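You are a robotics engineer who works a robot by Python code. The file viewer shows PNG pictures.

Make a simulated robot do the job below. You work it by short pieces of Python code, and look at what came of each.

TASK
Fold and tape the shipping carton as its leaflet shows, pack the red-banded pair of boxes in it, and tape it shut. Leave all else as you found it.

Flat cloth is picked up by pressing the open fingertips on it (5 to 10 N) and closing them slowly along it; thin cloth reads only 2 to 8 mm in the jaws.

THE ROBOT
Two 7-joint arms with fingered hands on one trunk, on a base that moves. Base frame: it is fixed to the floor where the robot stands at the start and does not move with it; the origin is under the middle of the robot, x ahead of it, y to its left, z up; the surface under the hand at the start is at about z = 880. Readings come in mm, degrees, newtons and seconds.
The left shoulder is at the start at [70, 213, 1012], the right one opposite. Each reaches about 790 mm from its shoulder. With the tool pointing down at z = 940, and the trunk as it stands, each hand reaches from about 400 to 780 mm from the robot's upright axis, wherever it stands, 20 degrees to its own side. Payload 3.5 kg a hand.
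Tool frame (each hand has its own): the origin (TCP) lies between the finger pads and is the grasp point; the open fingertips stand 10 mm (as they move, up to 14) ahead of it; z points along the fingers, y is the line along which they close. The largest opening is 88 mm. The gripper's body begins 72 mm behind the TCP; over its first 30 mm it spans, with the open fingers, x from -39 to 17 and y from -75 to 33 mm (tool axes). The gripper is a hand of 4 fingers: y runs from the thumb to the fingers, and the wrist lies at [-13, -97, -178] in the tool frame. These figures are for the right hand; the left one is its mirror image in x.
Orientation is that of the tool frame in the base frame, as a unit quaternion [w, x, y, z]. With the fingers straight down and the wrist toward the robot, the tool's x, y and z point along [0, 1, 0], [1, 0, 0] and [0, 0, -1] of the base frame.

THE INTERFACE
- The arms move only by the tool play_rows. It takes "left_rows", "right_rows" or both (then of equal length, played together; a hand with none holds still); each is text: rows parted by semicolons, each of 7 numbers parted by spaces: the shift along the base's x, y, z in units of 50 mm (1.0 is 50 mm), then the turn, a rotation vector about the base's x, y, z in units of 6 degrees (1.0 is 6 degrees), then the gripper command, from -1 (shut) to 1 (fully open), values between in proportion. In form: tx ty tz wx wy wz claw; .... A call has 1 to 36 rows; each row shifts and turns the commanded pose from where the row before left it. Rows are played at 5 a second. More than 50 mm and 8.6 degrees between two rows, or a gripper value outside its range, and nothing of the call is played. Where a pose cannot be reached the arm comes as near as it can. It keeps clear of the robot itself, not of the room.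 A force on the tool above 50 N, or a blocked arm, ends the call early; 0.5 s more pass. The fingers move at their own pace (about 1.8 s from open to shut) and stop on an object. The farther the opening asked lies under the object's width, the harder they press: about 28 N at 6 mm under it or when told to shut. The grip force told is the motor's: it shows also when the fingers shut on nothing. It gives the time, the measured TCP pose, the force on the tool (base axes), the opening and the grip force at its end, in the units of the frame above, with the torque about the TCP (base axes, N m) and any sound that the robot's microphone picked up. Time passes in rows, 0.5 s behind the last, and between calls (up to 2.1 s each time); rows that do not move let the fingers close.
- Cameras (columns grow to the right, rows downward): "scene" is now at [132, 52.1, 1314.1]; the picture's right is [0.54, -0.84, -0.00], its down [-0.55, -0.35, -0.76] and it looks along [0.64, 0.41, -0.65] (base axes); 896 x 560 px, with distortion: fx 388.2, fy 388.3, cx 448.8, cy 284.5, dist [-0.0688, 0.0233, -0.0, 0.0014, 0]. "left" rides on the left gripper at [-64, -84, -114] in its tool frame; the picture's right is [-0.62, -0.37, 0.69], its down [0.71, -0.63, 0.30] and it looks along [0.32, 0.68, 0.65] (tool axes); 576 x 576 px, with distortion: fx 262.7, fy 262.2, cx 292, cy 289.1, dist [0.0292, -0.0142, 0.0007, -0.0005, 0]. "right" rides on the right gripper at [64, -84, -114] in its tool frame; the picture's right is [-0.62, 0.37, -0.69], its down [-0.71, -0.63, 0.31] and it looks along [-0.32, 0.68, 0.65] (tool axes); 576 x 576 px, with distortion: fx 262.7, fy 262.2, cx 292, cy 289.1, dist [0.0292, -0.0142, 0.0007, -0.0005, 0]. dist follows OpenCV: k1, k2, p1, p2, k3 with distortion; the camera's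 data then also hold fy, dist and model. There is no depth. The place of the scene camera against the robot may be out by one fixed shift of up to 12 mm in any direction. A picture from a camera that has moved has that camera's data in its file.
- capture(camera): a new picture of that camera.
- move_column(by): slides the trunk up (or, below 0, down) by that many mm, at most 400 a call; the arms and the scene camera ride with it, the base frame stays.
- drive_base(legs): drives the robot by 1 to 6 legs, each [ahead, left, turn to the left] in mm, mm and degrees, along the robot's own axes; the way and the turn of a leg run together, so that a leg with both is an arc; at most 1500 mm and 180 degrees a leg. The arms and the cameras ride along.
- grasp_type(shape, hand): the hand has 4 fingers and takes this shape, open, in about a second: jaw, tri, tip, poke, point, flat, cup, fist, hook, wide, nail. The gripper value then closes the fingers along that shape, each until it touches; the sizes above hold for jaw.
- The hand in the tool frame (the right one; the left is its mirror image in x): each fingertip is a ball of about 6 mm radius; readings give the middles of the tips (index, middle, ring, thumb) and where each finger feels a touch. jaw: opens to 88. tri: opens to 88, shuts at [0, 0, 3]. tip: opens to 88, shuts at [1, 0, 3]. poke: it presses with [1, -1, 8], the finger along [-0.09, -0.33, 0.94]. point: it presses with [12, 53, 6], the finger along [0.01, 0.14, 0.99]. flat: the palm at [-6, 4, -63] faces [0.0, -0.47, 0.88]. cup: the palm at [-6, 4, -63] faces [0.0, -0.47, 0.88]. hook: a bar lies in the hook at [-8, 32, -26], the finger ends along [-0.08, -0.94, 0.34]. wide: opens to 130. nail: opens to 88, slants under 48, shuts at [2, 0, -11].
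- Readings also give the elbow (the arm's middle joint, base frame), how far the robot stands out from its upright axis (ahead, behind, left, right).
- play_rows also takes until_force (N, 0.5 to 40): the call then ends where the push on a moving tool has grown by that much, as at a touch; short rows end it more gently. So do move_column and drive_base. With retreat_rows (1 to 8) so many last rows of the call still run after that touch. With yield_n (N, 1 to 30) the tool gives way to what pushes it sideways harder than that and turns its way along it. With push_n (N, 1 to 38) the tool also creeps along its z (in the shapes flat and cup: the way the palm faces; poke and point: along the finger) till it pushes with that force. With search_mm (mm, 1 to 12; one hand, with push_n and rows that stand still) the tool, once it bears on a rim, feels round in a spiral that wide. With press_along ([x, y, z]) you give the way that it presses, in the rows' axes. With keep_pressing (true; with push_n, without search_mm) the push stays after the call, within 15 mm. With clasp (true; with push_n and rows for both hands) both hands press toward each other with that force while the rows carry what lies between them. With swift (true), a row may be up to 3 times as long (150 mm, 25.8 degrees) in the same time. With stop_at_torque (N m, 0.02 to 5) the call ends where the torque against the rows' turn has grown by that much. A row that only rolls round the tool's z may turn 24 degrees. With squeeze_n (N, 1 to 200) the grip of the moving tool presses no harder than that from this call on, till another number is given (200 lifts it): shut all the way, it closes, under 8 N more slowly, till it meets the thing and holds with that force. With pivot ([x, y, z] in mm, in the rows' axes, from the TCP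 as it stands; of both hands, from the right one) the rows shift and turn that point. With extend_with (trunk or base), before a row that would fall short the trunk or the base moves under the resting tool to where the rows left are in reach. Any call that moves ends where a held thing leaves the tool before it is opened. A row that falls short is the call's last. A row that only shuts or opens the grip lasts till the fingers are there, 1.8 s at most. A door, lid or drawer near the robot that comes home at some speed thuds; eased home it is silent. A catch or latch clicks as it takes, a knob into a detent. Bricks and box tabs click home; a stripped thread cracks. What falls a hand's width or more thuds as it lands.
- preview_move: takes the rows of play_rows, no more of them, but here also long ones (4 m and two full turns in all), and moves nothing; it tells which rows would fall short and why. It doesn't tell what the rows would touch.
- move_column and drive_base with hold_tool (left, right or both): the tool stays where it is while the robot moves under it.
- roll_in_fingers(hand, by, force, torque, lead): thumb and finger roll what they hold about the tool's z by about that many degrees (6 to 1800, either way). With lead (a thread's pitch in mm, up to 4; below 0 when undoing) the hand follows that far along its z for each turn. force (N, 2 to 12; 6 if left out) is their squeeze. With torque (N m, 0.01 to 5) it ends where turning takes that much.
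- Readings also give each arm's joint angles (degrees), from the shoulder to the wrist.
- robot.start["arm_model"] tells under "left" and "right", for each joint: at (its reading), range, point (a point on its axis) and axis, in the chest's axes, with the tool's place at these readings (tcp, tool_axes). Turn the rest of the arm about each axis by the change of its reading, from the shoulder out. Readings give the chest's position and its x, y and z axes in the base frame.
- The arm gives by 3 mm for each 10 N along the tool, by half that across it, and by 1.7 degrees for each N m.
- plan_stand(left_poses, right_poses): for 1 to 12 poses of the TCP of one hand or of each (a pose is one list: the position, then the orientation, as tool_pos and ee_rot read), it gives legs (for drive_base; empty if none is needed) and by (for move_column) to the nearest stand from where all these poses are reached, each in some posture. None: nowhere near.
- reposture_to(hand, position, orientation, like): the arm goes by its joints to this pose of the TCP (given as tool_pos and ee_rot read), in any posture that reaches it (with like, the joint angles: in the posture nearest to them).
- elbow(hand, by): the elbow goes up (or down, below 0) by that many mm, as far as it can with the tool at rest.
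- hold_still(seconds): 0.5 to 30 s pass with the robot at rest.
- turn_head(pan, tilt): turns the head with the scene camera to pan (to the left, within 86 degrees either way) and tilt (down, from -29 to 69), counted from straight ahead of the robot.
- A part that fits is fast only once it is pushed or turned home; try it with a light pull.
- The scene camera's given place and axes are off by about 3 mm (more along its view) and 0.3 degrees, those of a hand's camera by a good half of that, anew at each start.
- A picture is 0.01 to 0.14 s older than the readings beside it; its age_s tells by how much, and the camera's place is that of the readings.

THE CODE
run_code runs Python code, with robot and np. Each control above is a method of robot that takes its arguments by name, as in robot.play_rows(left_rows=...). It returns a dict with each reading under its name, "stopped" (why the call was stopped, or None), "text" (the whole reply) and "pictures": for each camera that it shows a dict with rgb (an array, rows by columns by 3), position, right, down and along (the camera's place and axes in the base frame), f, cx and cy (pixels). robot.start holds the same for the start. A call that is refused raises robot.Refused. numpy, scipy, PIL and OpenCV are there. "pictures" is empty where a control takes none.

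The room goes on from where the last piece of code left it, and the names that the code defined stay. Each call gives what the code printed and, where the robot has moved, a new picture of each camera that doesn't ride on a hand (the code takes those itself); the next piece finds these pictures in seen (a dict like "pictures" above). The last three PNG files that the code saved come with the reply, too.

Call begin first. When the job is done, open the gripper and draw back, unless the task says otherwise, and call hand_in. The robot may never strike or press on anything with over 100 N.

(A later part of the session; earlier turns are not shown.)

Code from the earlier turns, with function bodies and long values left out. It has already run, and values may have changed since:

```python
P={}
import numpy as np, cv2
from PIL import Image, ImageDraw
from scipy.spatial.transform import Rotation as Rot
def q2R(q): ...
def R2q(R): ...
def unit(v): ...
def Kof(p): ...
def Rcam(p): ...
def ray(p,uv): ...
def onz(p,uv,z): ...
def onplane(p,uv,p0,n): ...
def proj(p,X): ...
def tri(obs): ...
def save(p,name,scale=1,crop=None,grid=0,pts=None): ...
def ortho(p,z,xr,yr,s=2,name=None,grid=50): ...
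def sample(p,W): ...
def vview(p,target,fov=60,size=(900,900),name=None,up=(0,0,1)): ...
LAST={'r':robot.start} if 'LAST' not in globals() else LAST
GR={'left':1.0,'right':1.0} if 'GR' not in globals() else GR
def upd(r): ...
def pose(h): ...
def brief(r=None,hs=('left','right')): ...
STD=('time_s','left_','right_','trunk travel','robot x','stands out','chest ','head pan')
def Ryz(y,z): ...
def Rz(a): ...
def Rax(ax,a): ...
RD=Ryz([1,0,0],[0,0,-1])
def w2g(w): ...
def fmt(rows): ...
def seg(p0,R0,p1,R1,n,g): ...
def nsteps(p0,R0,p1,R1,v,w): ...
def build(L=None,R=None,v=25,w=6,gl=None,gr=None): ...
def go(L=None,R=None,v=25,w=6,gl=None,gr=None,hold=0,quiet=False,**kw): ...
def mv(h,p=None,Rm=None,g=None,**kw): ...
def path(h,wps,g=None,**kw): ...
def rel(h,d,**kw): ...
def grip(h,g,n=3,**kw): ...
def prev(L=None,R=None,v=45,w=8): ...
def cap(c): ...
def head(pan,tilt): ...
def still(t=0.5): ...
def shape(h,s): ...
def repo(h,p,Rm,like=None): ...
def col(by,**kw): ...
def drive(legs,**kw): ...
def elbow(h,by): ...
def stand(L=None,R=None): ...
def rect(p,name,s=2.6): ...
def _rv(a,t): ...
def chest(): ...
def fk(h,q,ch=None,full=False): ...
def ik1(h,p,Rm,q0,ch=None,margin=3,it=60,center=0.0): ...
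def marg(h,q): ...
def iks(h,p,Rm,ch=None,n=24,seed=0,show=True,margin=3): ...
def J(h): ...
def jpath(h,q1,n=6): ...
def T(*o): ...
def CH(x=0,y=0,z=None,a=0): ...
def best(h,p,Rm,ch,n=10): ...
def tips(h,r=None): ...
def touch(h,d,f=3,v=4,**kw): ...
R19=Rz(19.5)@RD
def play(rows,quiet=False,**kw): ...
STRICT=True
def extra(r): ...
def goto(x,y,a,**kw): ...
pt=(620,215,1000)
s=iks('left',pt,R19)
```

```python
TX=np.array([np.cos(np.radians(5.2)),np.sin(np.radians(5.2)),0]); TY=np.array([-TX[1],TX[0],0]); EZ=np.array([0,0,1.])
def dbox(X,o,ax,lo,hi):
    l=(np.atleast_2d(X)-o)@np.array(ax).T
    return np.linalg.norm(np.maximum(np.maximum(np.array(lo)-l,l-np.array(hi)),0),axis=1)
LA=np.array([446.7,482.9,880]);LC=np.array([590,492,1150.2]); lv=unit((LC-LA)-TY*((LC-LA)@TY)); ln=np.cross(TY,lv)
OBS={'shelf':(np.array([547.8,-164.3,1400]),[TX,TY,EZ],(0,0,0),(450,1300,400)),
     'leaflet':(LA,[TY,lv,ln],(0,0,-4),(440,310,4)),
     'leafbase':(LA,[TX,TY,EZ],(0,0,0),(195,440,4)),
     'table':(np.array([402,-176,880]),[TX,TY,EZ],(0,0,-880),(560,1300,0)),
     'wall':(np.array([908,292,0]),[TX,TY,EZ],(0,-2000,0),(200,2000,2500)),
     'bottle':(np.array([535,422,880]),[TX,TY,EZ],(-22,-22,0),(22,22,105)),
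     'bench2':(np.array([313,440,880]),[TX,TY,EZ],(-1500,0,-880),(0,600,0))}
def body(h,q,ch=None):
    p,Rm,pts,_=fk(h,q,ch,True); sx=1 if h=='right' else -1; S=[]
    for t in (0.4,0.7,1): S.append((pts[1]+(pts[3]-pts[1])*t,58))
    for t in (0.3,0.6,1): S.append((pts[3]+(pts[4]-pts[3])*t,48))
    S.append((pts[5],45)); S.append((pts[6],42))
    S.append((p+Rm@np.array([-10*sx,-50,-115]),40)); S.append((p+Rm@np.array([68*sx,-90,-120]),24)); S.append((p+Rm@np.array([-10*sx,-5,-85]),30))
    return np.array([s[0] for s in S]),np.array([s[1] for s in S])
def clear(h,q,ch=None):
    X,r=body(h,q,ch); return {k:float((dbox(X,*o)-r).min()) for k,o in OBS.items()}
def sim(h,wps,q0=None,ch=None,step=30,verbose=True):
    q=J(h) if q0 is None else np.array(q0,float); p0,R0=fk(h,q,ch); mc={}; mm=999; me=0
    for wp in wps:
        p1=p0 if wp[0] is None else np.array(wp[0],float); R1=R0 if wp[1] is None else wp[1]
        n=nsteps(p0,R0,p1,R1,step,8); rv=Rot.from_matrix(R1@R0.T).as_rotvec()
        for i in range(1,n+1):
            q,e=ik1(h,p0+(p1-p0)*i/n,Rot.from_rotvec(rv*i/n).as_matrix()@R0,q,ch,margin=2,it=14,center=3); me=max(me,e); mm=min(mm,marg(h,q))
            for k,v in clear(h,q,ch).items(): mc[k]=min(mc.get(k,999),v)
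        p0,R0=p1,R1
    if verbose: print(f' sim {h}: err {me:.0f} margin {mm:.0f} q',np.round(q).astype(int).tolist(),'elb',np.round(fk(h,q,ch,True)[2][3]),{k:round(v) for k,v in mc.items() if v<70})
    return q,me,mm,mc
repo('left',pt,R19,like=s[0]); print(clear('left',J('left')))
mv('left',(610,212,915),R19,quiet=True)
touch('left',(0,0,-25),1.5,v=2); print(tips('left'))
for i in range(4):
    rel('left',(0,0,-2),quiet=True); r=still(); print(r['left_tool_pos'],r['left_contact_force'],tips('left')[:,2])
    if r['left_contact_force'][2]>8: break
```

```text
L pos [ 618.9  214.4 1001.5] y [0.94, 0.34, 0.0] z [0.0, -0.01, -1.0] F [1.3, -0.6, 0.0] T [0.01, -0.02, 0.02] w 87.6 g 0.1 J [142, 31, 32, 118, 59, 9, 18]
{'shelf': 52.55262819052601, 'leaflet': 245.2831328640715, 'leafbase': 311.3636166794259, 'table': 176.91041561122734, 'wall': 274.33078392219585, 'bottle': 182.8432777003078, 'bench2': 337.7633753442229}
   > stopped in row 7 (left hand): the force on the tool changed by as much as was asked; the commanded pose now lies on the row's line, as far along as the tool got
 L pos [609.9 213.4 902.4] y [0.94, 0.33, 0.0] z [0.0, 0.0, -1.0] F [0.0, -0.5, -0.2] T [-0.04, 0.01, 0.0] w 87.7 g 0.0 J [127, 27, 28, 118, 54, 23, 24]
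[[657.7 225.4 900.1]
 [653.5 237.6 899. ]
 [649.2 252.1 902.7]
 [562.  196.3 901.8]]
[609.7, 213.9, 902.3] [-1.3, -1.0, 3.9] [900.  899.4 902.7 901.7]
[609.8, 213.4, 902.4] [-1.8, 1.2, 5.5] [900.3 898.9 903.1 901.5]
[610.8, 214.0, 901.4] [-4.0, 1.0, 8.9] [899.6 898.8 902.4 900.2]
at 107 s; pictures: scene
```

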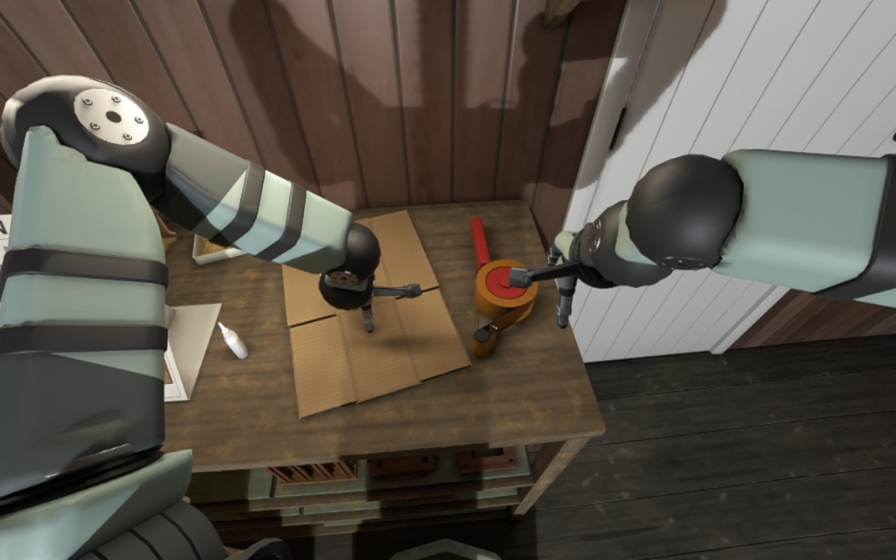

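```python
A19=np.array([np.cos(np.radians(19.5)),np.sin(np.radians(19.5)),0]); B19=np.array([-A19[1],A19[0],0])
rel('left',-A19*50+B19*12,v=6,hold=2)
rel('left',(0,0,60),quiet=True)
P['s']=cap('scene')
sim('left',[((760,300,950),R19)])
mv('left',(760,310,950),R19)
P['f1']=cap('left'); save(P['f1'],'a.png',1.6)
P['s']=cap('scene'); ortho(P['s'],889,(330,930),(-120,520),1.6,'b.png')
```

```text
> left_mean force: [3.74, 0.64, 8.94]
   > left_touch: [-, [8.5, 53.5, 8.8], -, -]
   > right_mean force: [0.26, 0.07, 0.27]
 L pos [563.6 207.9 902.3] y [0.94, 0.33, 0.02] z [0.02, 0.01, -1.0] F [3.9, 0.7, 9.4] T [0.22, -0.48, -0.07] w 84.1 g 0.2 J [127, 23, 29, 129, 59, 28, 37]
 sim left: err 0 margin 17 q [124, 33, 24, 79, 41, 1, -11] elb [ 445.  348. 1290.] {'shelf': 45}
 L pos [758.7 310.1 948.1] y [0.94, 0.33, 0.0] z [0.0, 0.0, -1.0] F [0.4, 0.5, -1.1] T [-0.03, 0.0, 0.0] w 87.3 g 0.0 J [125, 34, 22, 80, 40, 2, -11]
at 113 s; pictures: scene, a.png, b.png
```

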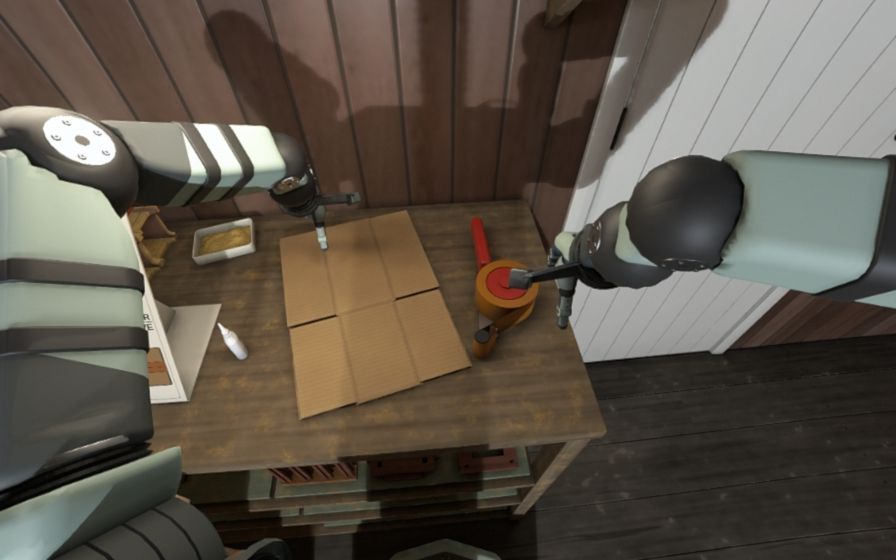

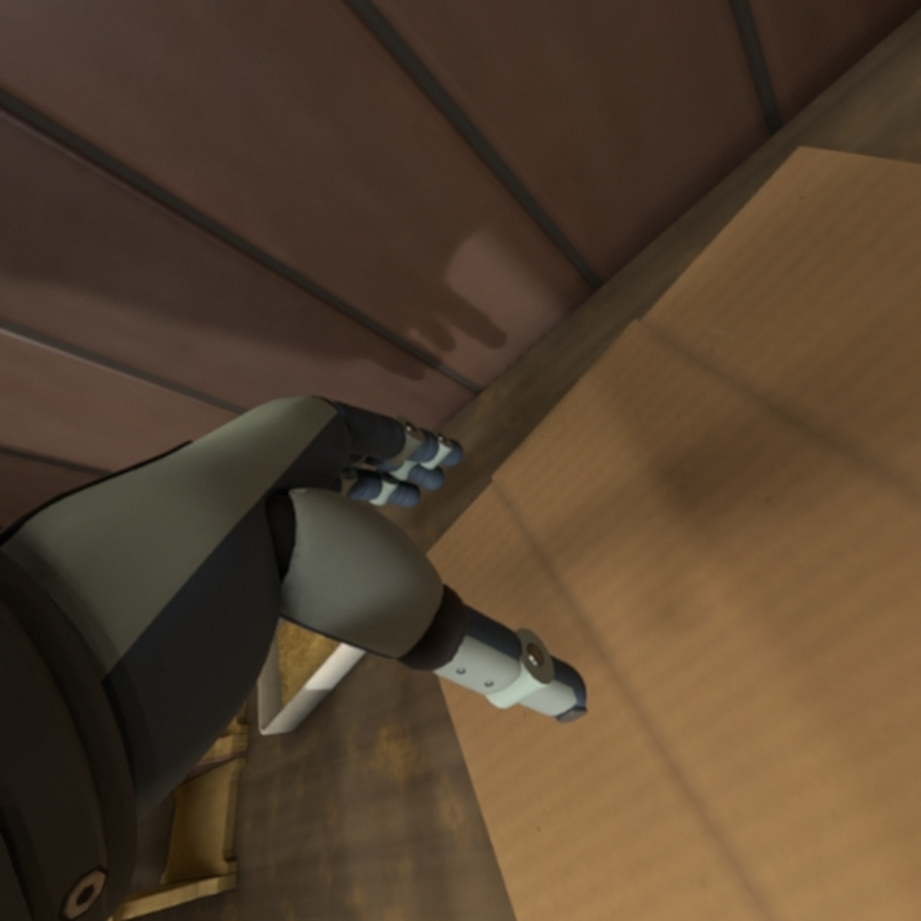

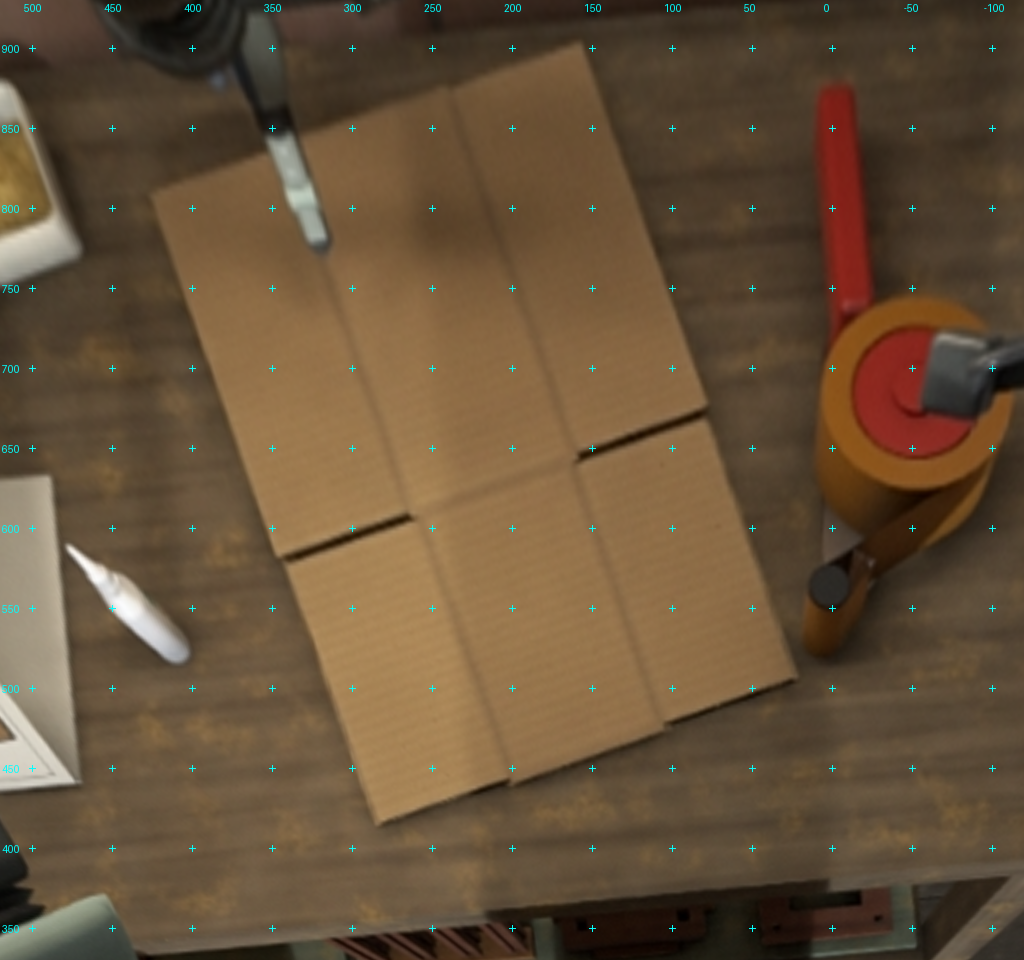

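```python
p=P['f1']; s=1.6
for uv in [(778,131),(600,287),(482,390)]: print('wall',onz(p,(uv[0]/s,uv[1]/s),880))
for uv in [(800,146),(638,319),(492,481)]: print('fold',onz(p,(uv[0]/s,uv[1]/s),892))
print(tri([(p,(800/s,146/s)),(P['c2'],(531/1.8,361/1.8))]))
print(tri([(p,(638/s,319/s)),(P['c2'],(459/1.8,272/1.8))]))
print(tri([(p,(492/s,481/s)),(P['c2'],(353/1.8,139/1.8))]))
r=shape('left','hook'); print(r['left_fingertips'])
```

```text
wall [917.3 152.5 880. ]
wall [908.8 250.2 880. ]
wall [900.7 346.9 880. ]
fold [887.1 156.5 892. ]
fold [859.7 239.7 892. ]
fold [821.6 345.3 892. ]
(array([879.8, 159.4, 897.2]), [1.3, 1.3])
(array([853.4, 240.8, 896.1]), [2.5, 2.5])
(array([821.2, 344.8, 892.6]), [0.1, 0.1])
[[-7.2, 30.2, -12.6], [8.8, 33.0, -6.8], [24.3, 28.3, -12.9], [-39.9, 41.3, -34.4]]
at 115 s; pictures: scene
```

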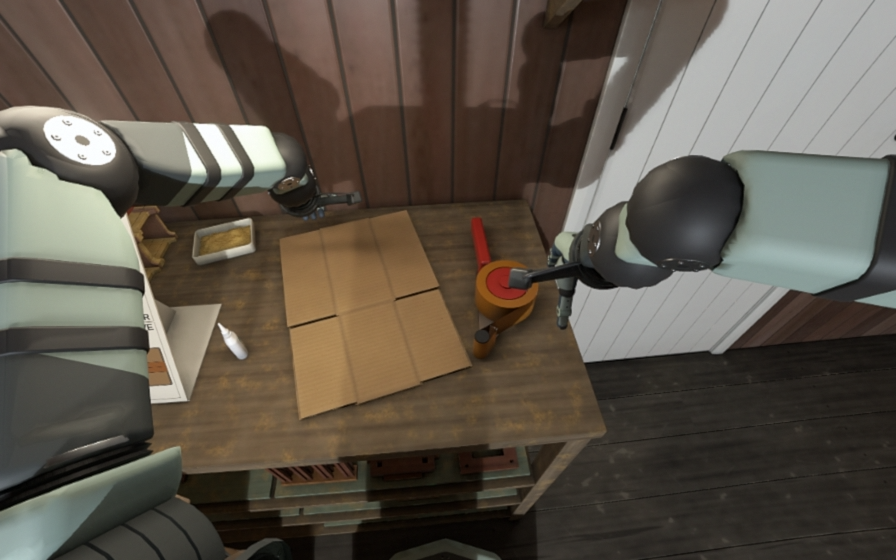

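```python
FF=np.array([840.,292,0]); t0=FF-14*A19-8.8*B19
sim('left',[((t0[0],t0[1],930),R19),((t0[0],t0[1],882),R19)])
mv('left',(t0[0]-10,t0[1]-3,930),R19,quiet=True)
mv('left',(t0[0],t0[1],905),R19,v=8,until_force=4)
touch('left',(0,0,-28),3,v=3); print(tips('left'))
P['f2']=cap('left'); save(P['f2'],'a.png',1.6)
```

```text
sim left: err 0 margin 42 q [100, 21, 24, 44, 33, -12, -12] elb [ 482.  278. 1194.] {'table': 57, 'wall': 56}
 L pos [829.1 279.7 905.9] y [0.94, 0.33, 0.0] z [0.0, -0.0, -1.0] F [-0.5, 0.4, -0.3] T [0.0, -0.01, -0.02] w 40.2 g 0.1 J [105, 22, 24, 50, 34, -11, -11]
 L pos [827.3 279.3 875.9] y [0.94, 0.33, 0.0] z [0.0, -0.0, -1.0] F [0.5, 1.0, -0.5] T [0.01, -0.02, 0.02] w 40.2 g 0.1 J [101, 22, 24, 47, 32, -10, -10]
[[856.1 280.9 889.9]
 [853.1 298.3 885.6]
 [843.3 310.1 888.7]
 [879.4 254.8 911.6]]
at 121 s; pictures: scene, a.png
```

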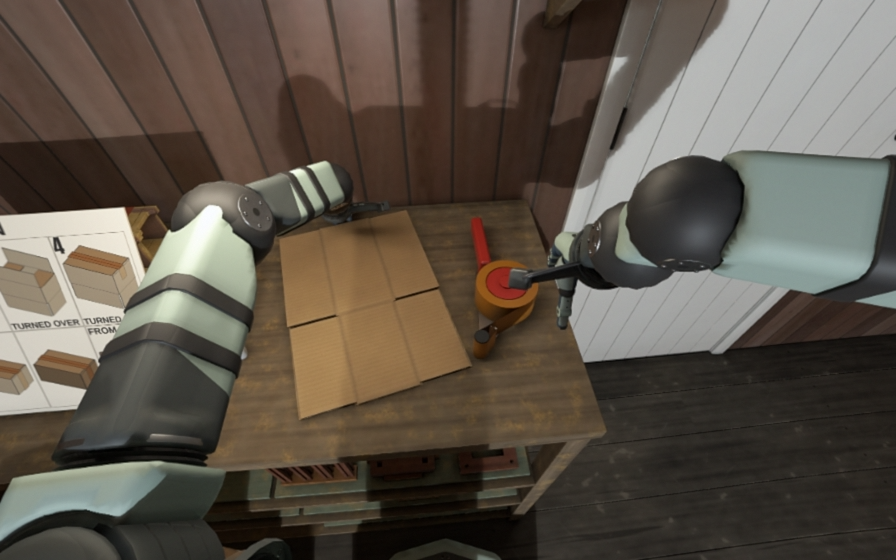

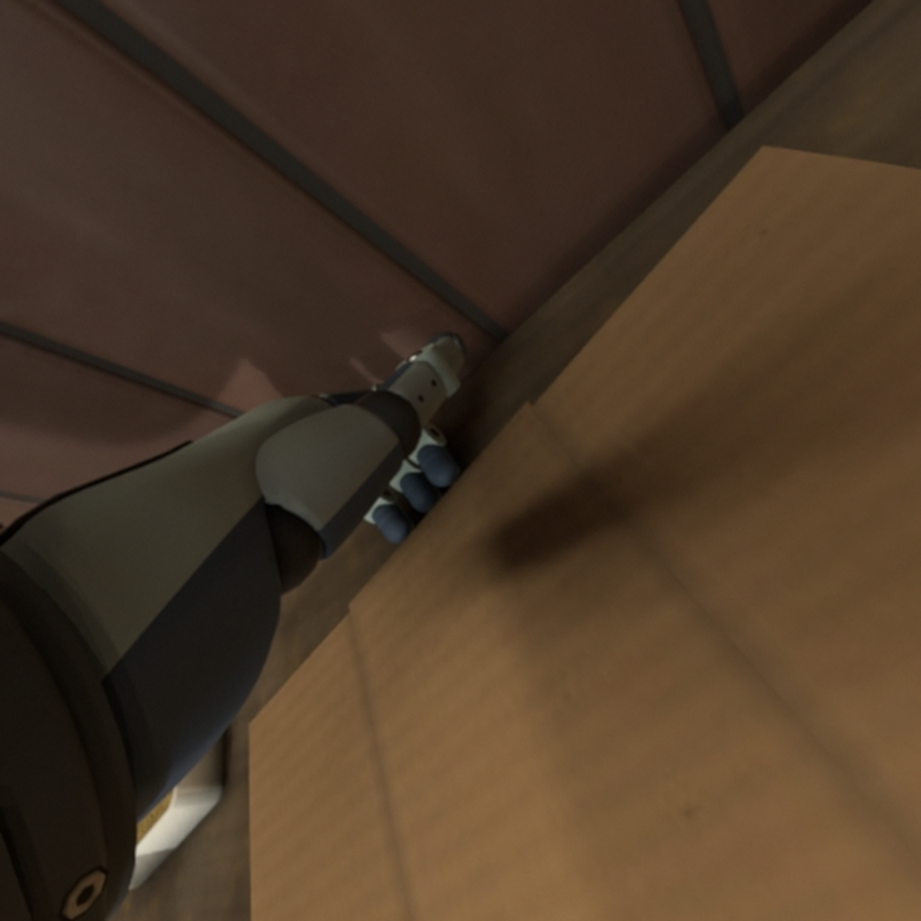

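```python
rel('left',-A19*60+B19*8+EZ*0.5,v=6,hold=2); print(tips('left'))
P['f3']=cap('left'); save(P['f3'],'a.png',1.6)
P['s']=cap('scene'); ortho(P['s'],889,(330,930),(-120,520),1.6,'b.png')
```

```text
> left_mean force: [0.25, -0.32, -0.29]
   > right_mean force: [0.17, 0.0, -0.13]
 L pos [769.1 265.7 877.9] y [0.94, 0.33, 0.0] z [0.0, -0.0, -1.0] F [0.0, -0.1, 0.2] T [0.01, 0.0, -0.02] w 40.2 g 0.1 J [112, 28, 26, 74, 37, 6, -6]
[[797.9 267.3 891.9]
 [794.9 284.7 887.6]
 [785.1 296.5 890.7]
 [821.2 241.2 913.6]]
at 124 s; pictures: scene, a.png, b.png
```

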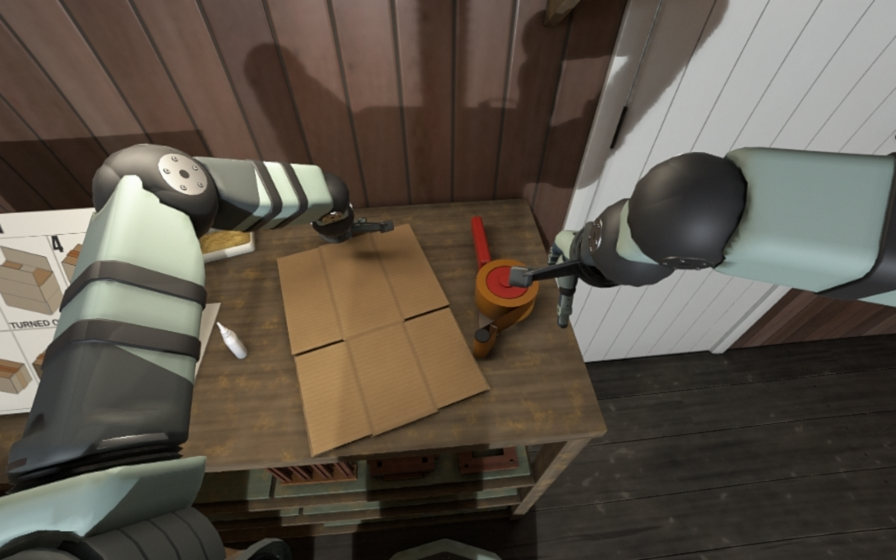

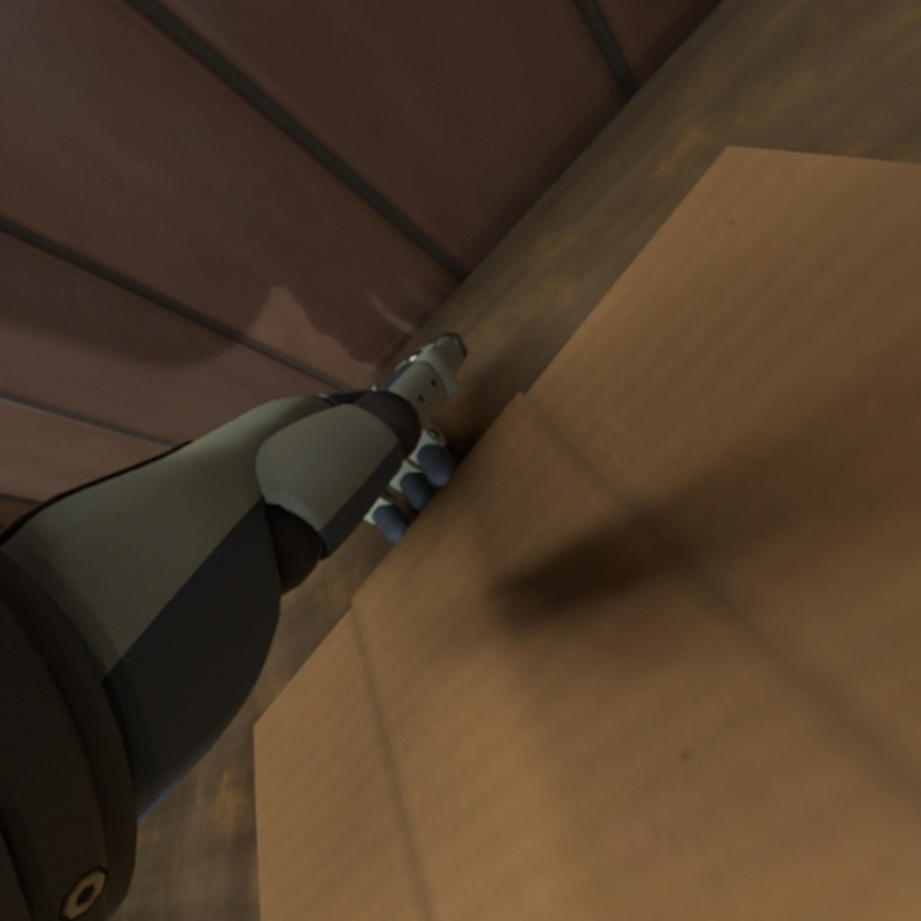

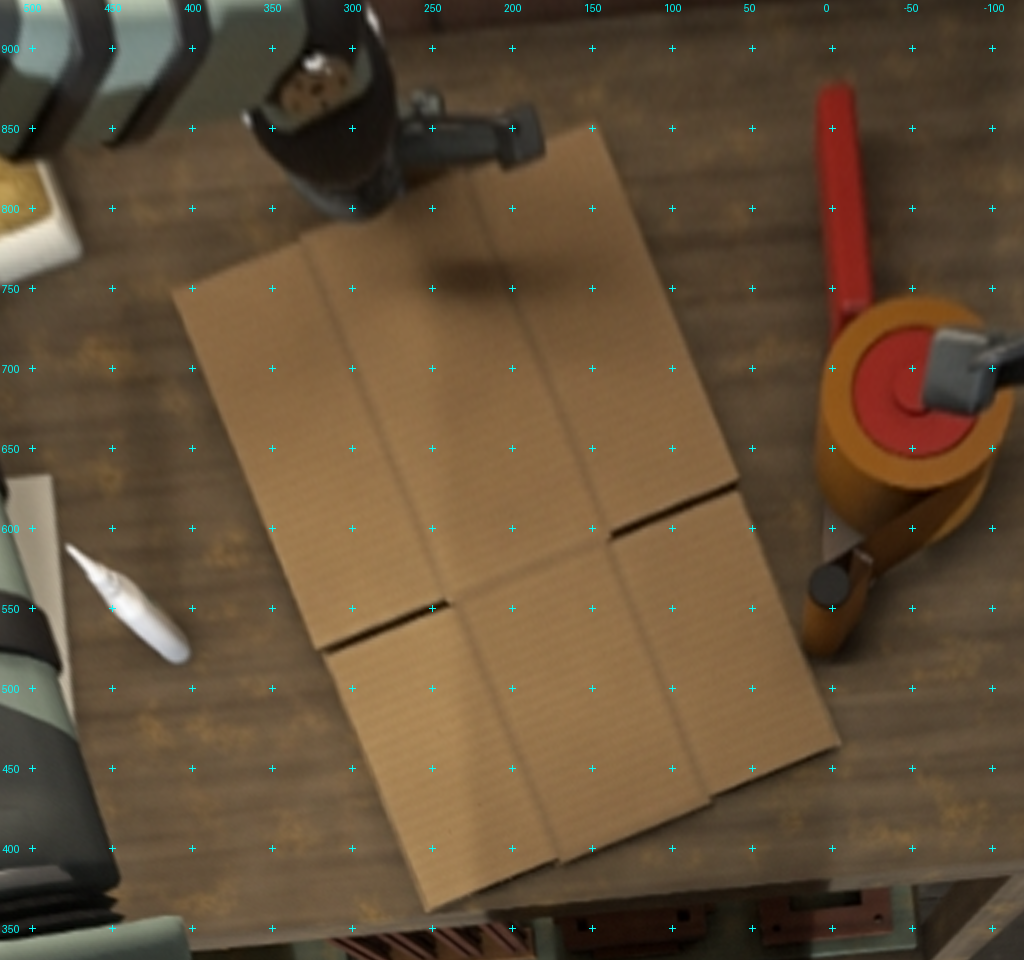

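```python
for yaw,p in [(21,(350,105,890)),(45,(360,88,890)),(60,(392,112,890)),(75,(392,112,890))]:
    print(yaw); sim('right',[((420,20,960),Rz(yaw)@RD),((p[0],p[1],940),Rz(yaw)@RD),(p,None)])
    prev(R=[((420,20,960),Rz(yaw)@RD),((p[0],p[1],940),Rz(yaw)@RD),(p,None)])
```

```text
21
 sim right: err 0 margin 2 q [109, -21, 73, 128, 75, 34, 25] elb [ 358.  -90. 1248.] {'table': 69}
right hand would fall short: row 7 (row 7: the arm would meet the robot's body; short by 11.0 mm and 0.0 degrees; the last pose is in reach with the trunk moved by 50.0 mm; with extend_with the robot looks for a place from which the rows are in reach)
right fingertips at the last pose, as now bent (base frame): [[394.0, 127.0, 889.0], [400.0, 115.0, 888.0], [405.0, 102.0, 891.0], [304.0, 87.0, 890.0]]
45
 sim right: err 0 margin 10 q [107, -1, 67, 131, 46, 36, -28] elb [ 363. -197. 1243.] {'table': 66}
every row is in reach
right fingertips at the last pose, as now bent (base frame): [[391.0, 127.0, 888.0], [402.0, 118.0, 887.0], [411.0, 108.0, 890.0], [324.0, 53.0, 889.0]]
60
 sim right: err 0 margin 17 q [102, 3, 68, 120, 35, 22, -57] elb [ 363. -218. 1222.] {'table': 65}
every row is in reach
right fingertips at the last pose, as now bent (base frame): [[412.0, 158.0, 888.0], [425.0, 151.0, 887.0], [437.0, 144.0, 890.0], [367.0, 69.0, 889.0]]
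75
 sim right: err 0 margin 20 q [101, 6, 68, 116, 31, 10, -75] elb [ 361. -231. 1216.] {'table': 65}
every row is in reach
right fingertips at the last pose, as now bent (base frame): [[400.0, 161.0, 889.0], [414.0, 158.0, 888.0], [427.0, 154.0, 891.0], [379.0, 64.0, 890.0]]
at 124 s; pictures: scene
```

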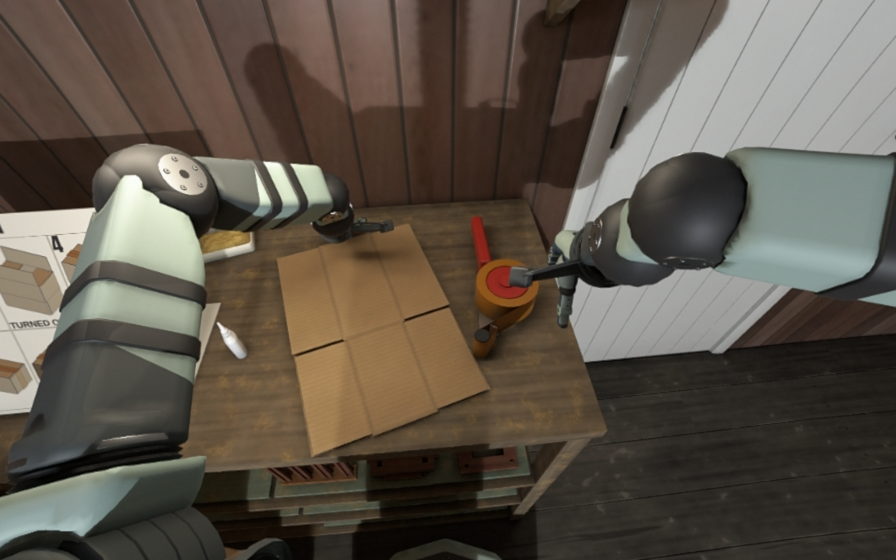

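```python
R124=Rz(124)@RD
W=[((450,0,1000),Rz(45)@RD),((385,110,950),Rz(90)@RD),((378,120,915),R124)]
sim('right',W+[((378,120,890),None)]); prev(R=W+[((378,120,890),None)])
path('right',W,v=25,w=7)
print(tips('right'))
P['n1']=cap('right'); save(P['n1'],'a.png',1.6,grid=50)
```

```text
sim right: err 0 margin 19 q [105, -4, 63, 98, 27, -31, -115] elb [ 368. -181. 1230.] {'table': 65}
every row is in reach
right fingertips at the last pose, as now bent (base frame): [[347.0, 158.0, 889.0], [358.0, 167.0, 888.0], [369.0, 174.0, 891.0], [406.0, 79.0, 889.0]]
 R pos [377.4 121.1 916.2] y [-0.56, 0.83, 0.0] z [0.0, 0.0, -1.0] F [0.6, 0.1, -0.4] T [-0.03, 0.04, 0.0] w 87.6 g 0.2 J [106, -2, 68, 100, 31, -31, -115]
[[345.2 158.1 913.6]
 [356.8 167.9 913.1]
 [368.9 174.6 916.6]
 [406.   79.6 915.1]]
at 128 s; pictures: scene, a.png
```

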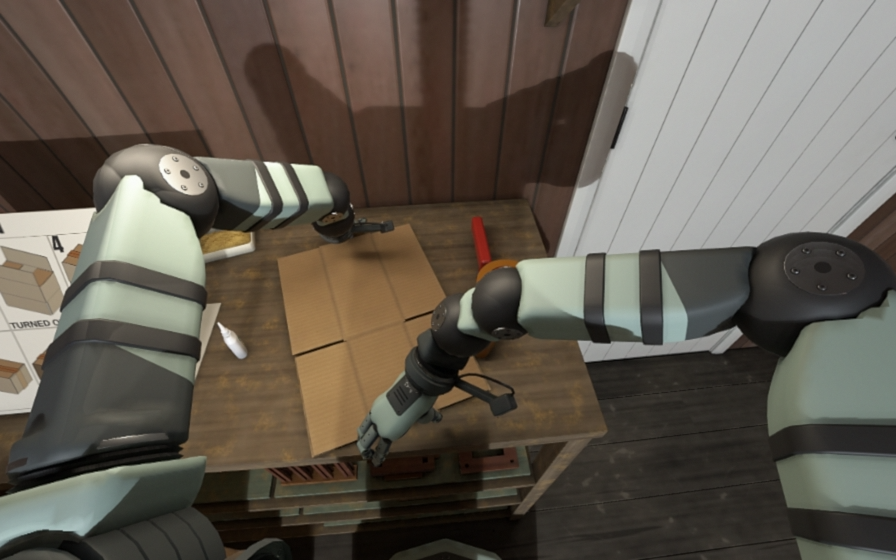

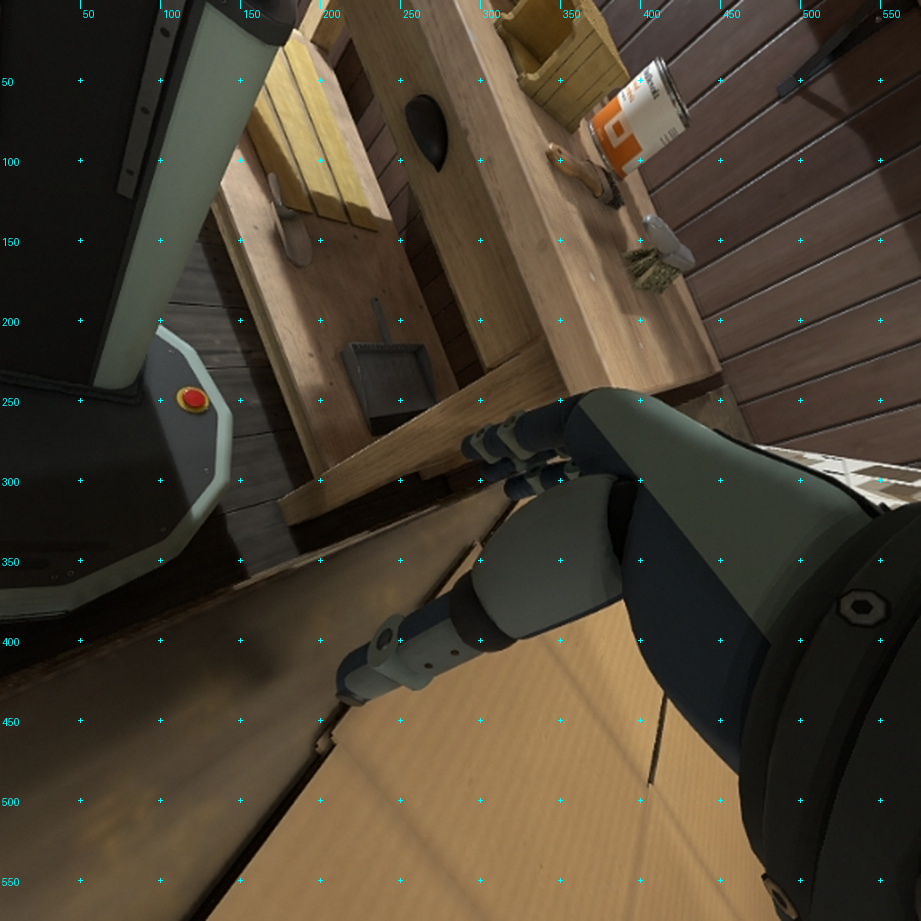

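```python
p=P['n1']; s=1.6
a=onz(p,(318/s,748/s),883); b=onz(p,(475/s,543/s),883); print(a,b,np.linalg.norm(a-b), 'edge',onz(p,(232/s,588/s),880),onz(p,(490/s,494/s),880))
NF=(a+b)/2; Bc=unit(b-a); Ac=np.cross(Bc,EZ); print('near fold',NF,np.degrees(np.arctan2(Ac[1],Ac[0])))
grip('right',w2g(66),4)
ft=np.array(LAST['r']['right_fingertips']); print(ft)
d=ft[2]-ft[3]; yaw=np.degrees(np.arctan2(Bc[1],Bc[0]))+np.degrees(np.arctan2(-d[0],d[1])); Rn=Rz(yaw)@RD
mid=Rn@((ft[2]+ft[3])/2); t=NF-Ac*11-mid; print(yaw,t)
mv('right',(t[0],t[1],902),Rn,quiet=True)
touch('right',(0,0,-18),3,v=3); print(tips('right')); print((tips('right')-NF)@Ac)
P['n2']=cap('right'); save(P['n2'],'a.png',1.6)
```

```text
[424.6  75.3 883. ] [384.2 172.4 883. ] 105.1405385381781 edge [368.5  63.2 880. ] [362.4 199.4 880. ]
near fold [404.4 123.9 883. ] 22.606483767636355
   > left_mean force: [0.24, 0.14, -0.11]
   > right_mean force: [0.01, 0.0, 0.15]
 R pos [377.5 121.1 916.3] y [-0.56, 0.83, 0.0] z [0.0, 0.0, -1.0] F [-0.4, 0.4, -0.9] T [0.0, -0.01, -0.01] w 67.6 g 0.1 J [106, -2, 68, 100, 31, -31, -115]
[[  4.6  38.9   5.5]
 [ -8.5  37.6   3.3]
 [-22.7  39.5  -0.6]
 [ -0.1 -34.7   3. ]]
129.5462867885904 [387.  110.5 884.2]
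   > stopped in row 6 (right hand): the force on the tool changed by as much as was asked; the commanded pose now lies on the row's line, as far along as the tool got
 R pos [386.8 110.9 889.3] y [-0.64, 0.77, 0.0] z [-0.0, 0.0, -1.0] F [0.2, 0.5, 0.7] T [0.05, 0.03, -0.02] w 66.6 g 0.0 J [104, -4, 62, 94, 29, -36, -123]
[[358.1 138.4 885.8]
 [368.4 146.3 886.5]
 [379.1 155.8 890. ]
 [411.   80.7 886.6]]
[-37.2 -24.6 -11.1 -10.5]
at 133 s; pictures: scene, a.png
```

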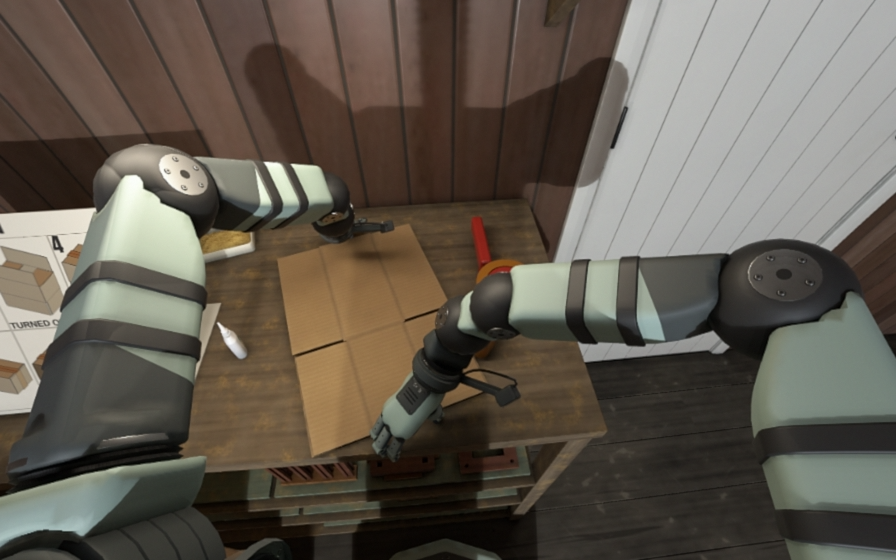

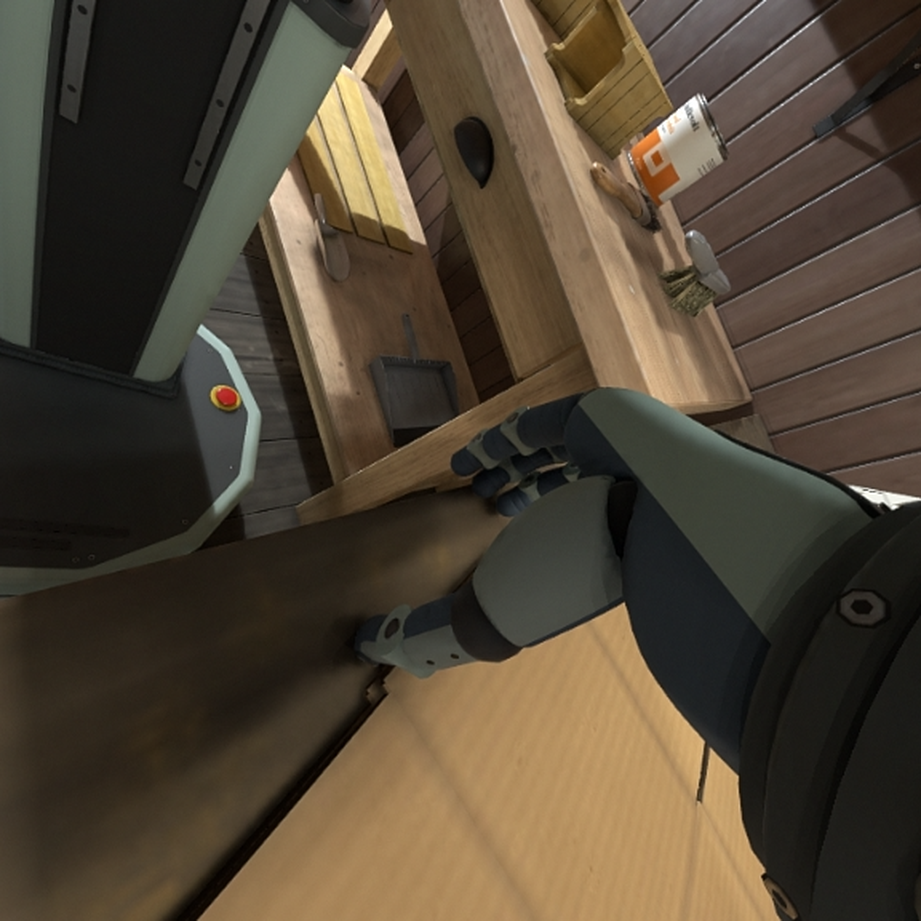

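```python
rel('right',EZ*3-Ac*25,v=8,quiet=True)
p0,R0=pose('right'); th=tips('right')[3]
Q=Rax(Ac,-6); print('ring change',(Q@(tips('right')[2]-th))[2]-(tips('right')[2]-th)[2])
mv('right',th+Q@(p0-th),Q@R0,v=3,w=2,until_force=4)
touch('right',(0,0,-8),3,v=2); print(tips('right')); print((tips('right')-NF)@Ac)
rel('left',-Ac*40-EZ*1.0,v=4,until_force=5)
still(); brief(); print(tips('left'))
P['f4']=cap('left'); P['n3']=cap('right'); Image.fromarray(np.hstack([P['f4']['rgb'],P['n3']['rgb']])).resize((1500,750)).save('a.png')
```

```text
ring change -8.546749231852107
 R pos [364.3 100.7 888.6] y [-0.64, 0.77, -0.1] z [0.04, -0.1, -0.99] F [0.6, -0.2, -0.6] T [-0.01, 0.0, 0.01] w 67.0 g 0.0 J [108, -6, 63, 101, 32, -31, -118]
   > right_touch: [-, -, -, [0.3, -39.2, 9.3]]
   > stopped in row 4 (right hand): the force on the tool changed by as much as was asked; the commanded pose now lies on the row's line, as far along as the tool got
 R pos [363.6 100.3 886. ] y [-0.64, 0.77, -0.1] z [0.04, -0.1, -0.99] F [-0.2, 0.0, 0.6] T [0.02, -0.04, -0.02] w 67.1 g 0.1 J [107, -6, 62, 101, 31, -31, -118]
[[335.1 127.2 878.6]
 [345.4 135.2 878.9]
 [356.  145.  881.8]
 [388.8  69.6 887.2]]
[-62.7 -50.1 -36.5 -35.2]
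   > left_touch: [[-7.2, 23.3, -13.5], -, [23.9, 22.9, -13.1], -]
   > right_touch: [-, -, [-28.2, 38.9, -1.7], [-2.4, -41.0, 4.9]]
 L pos [734.1 252.7 877.4] y [0.94, 0.33, 0.01] z [0.01, 0.0, -1.0] F [3.0, 2.1, 0.1] T [0.01, 0.01, 0.0] w 40.3 g 0.1 J [116, 29, 27, 85, 40, 12, -1]
 L pos [734.2 252.7 877.4] y [0.94, 0.33, 0.01] z [0.01, 0.0, -1.0] F [3.4, 1.9, 1.2] T [-0.01, 0.05, -0.01] w 40.3 g 0.1 J [116, 29, 27, 85, 40, 12, -1]
 R pos [362.9 100.7 884.5] y [-0.63, 0.77, -0.1] z [0.03, -0.1, -0.99] F [-2.3, -2.6, 0.5] T [-0.03, -0.08, -0.1] w 66.7 g 9.0 J [107, -6, 62, 101, 31, -31, -118]
[[763.8 256.9 891.9]
 [760.  271.6 887.2]
 [752.6 283.9 891.1]
 [786.3 228.1 913.2]]
at 141 s; pictures: scene, a.png
```

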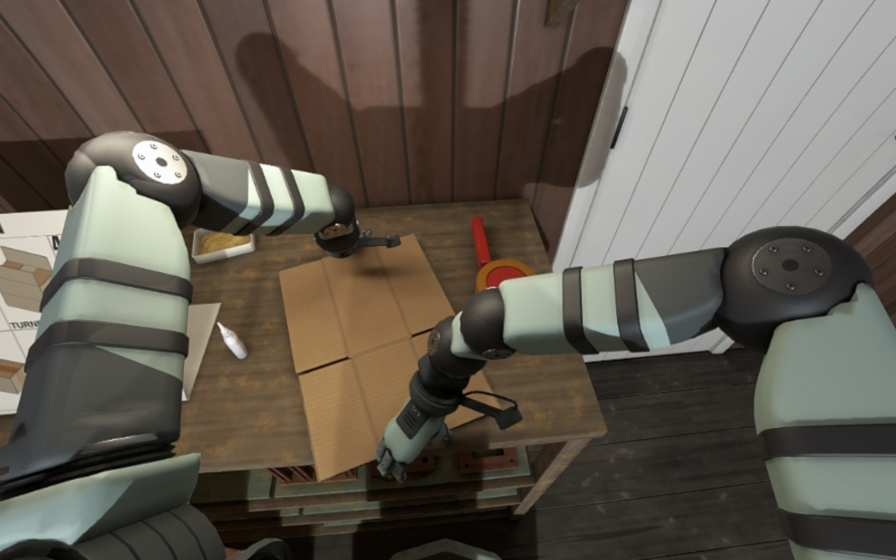

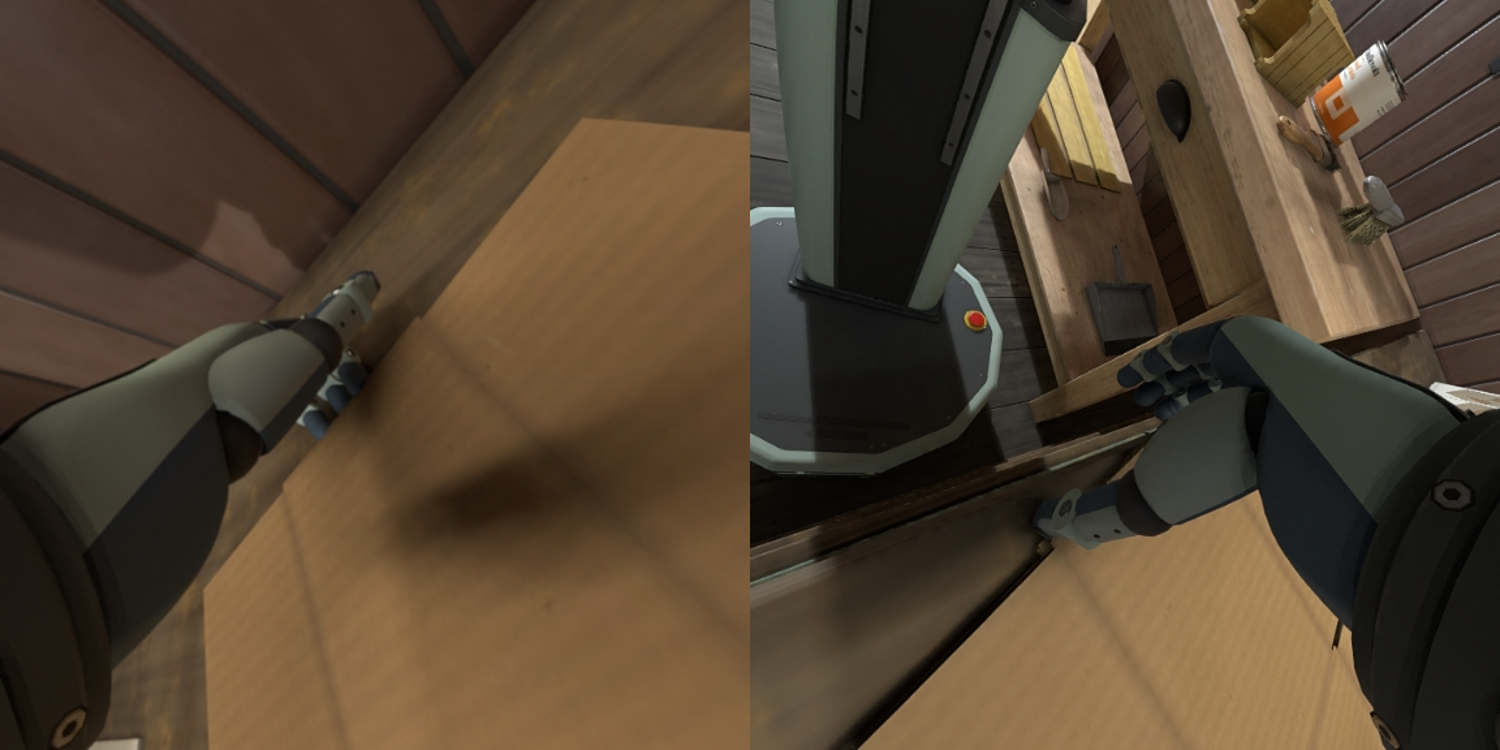

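```python
L0,RL0=pose('left'); PH0=2
def arc(ph,pre=0): 
    f=lambda a,r: Ac*r*np.cos(np.radians(a))+EZ*r*np.sin(np.radians(a))
    return L0+f(ph,170-pre)-f(PH0,170)
CMD=arc(PH0)
def step(p1,n=4):
    global CMD
    d=(p1-CMD)/n/50; r=play({'left':[list(d)+[0,0,0,GR['left']]]*n+[[0]*6+[GR['left']]]*2},quiet=True); CMD=p1
    F=np.array(r['left_mean force']); G=np.array(r['right_mean force'])
    print(np.array(r['left_tool_pos']),'L F(A,B,z)',np.array([F@Ac,F@Bc,F[2]]),'R',np.array([G@Ac,G@Bc,G[2]]),r.get('left_touch'))
for ph in (2,6,10,14,18):
    step(arc(ph,2.5))
P['f5']=cap('left'); P['n4']=cap('right'); Image.fromarray(np.hstack([P['f5']['rgb'],P['n4']['rgb']])).resize((1500,750)).save('a.png')
```

```text
[731.1 251.1 878.7] L F(A,B,z) [6.7 0.4 0.2] R [-4.8  0.3  3.6] [[-7.8, 24.2, -13.8], None, [23.3, 23.1, -13.5], None]
[731.2 249.7 889.9] L F(A,B,z) [ 7.4  0.5 -0.4] R [-6.4  0.   3.5] [[-6.7, 24.1, -12.5], None, [24.0, 21.5, -13.4], None]
[728.9 249.5 902.5] L F(A,B,z) [8.5 0.5 0.3] R [-6.9  0.7  3.1] [[-8.6, 23.2, -12.1], None, [23.4, 23.3, -11.8], None]
[726.5 249.1 912.5] L F(A,B,z) [7.5 0.4 0.2] R [-7.   0.3  3.2] [[-7.8, 23.8, -11.3], None, [23.7, 22.1, -12.1], None]
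[723.3 247.7 925.6] L F(A,B,z) [8.2 0.5 0.6] R [-6.5  0.3  3.1] [[-9.1, 23.8, -9.7], None, [26.1, 21.9, -10.1], None]
at 148 s; pictures: scene, a.png
```

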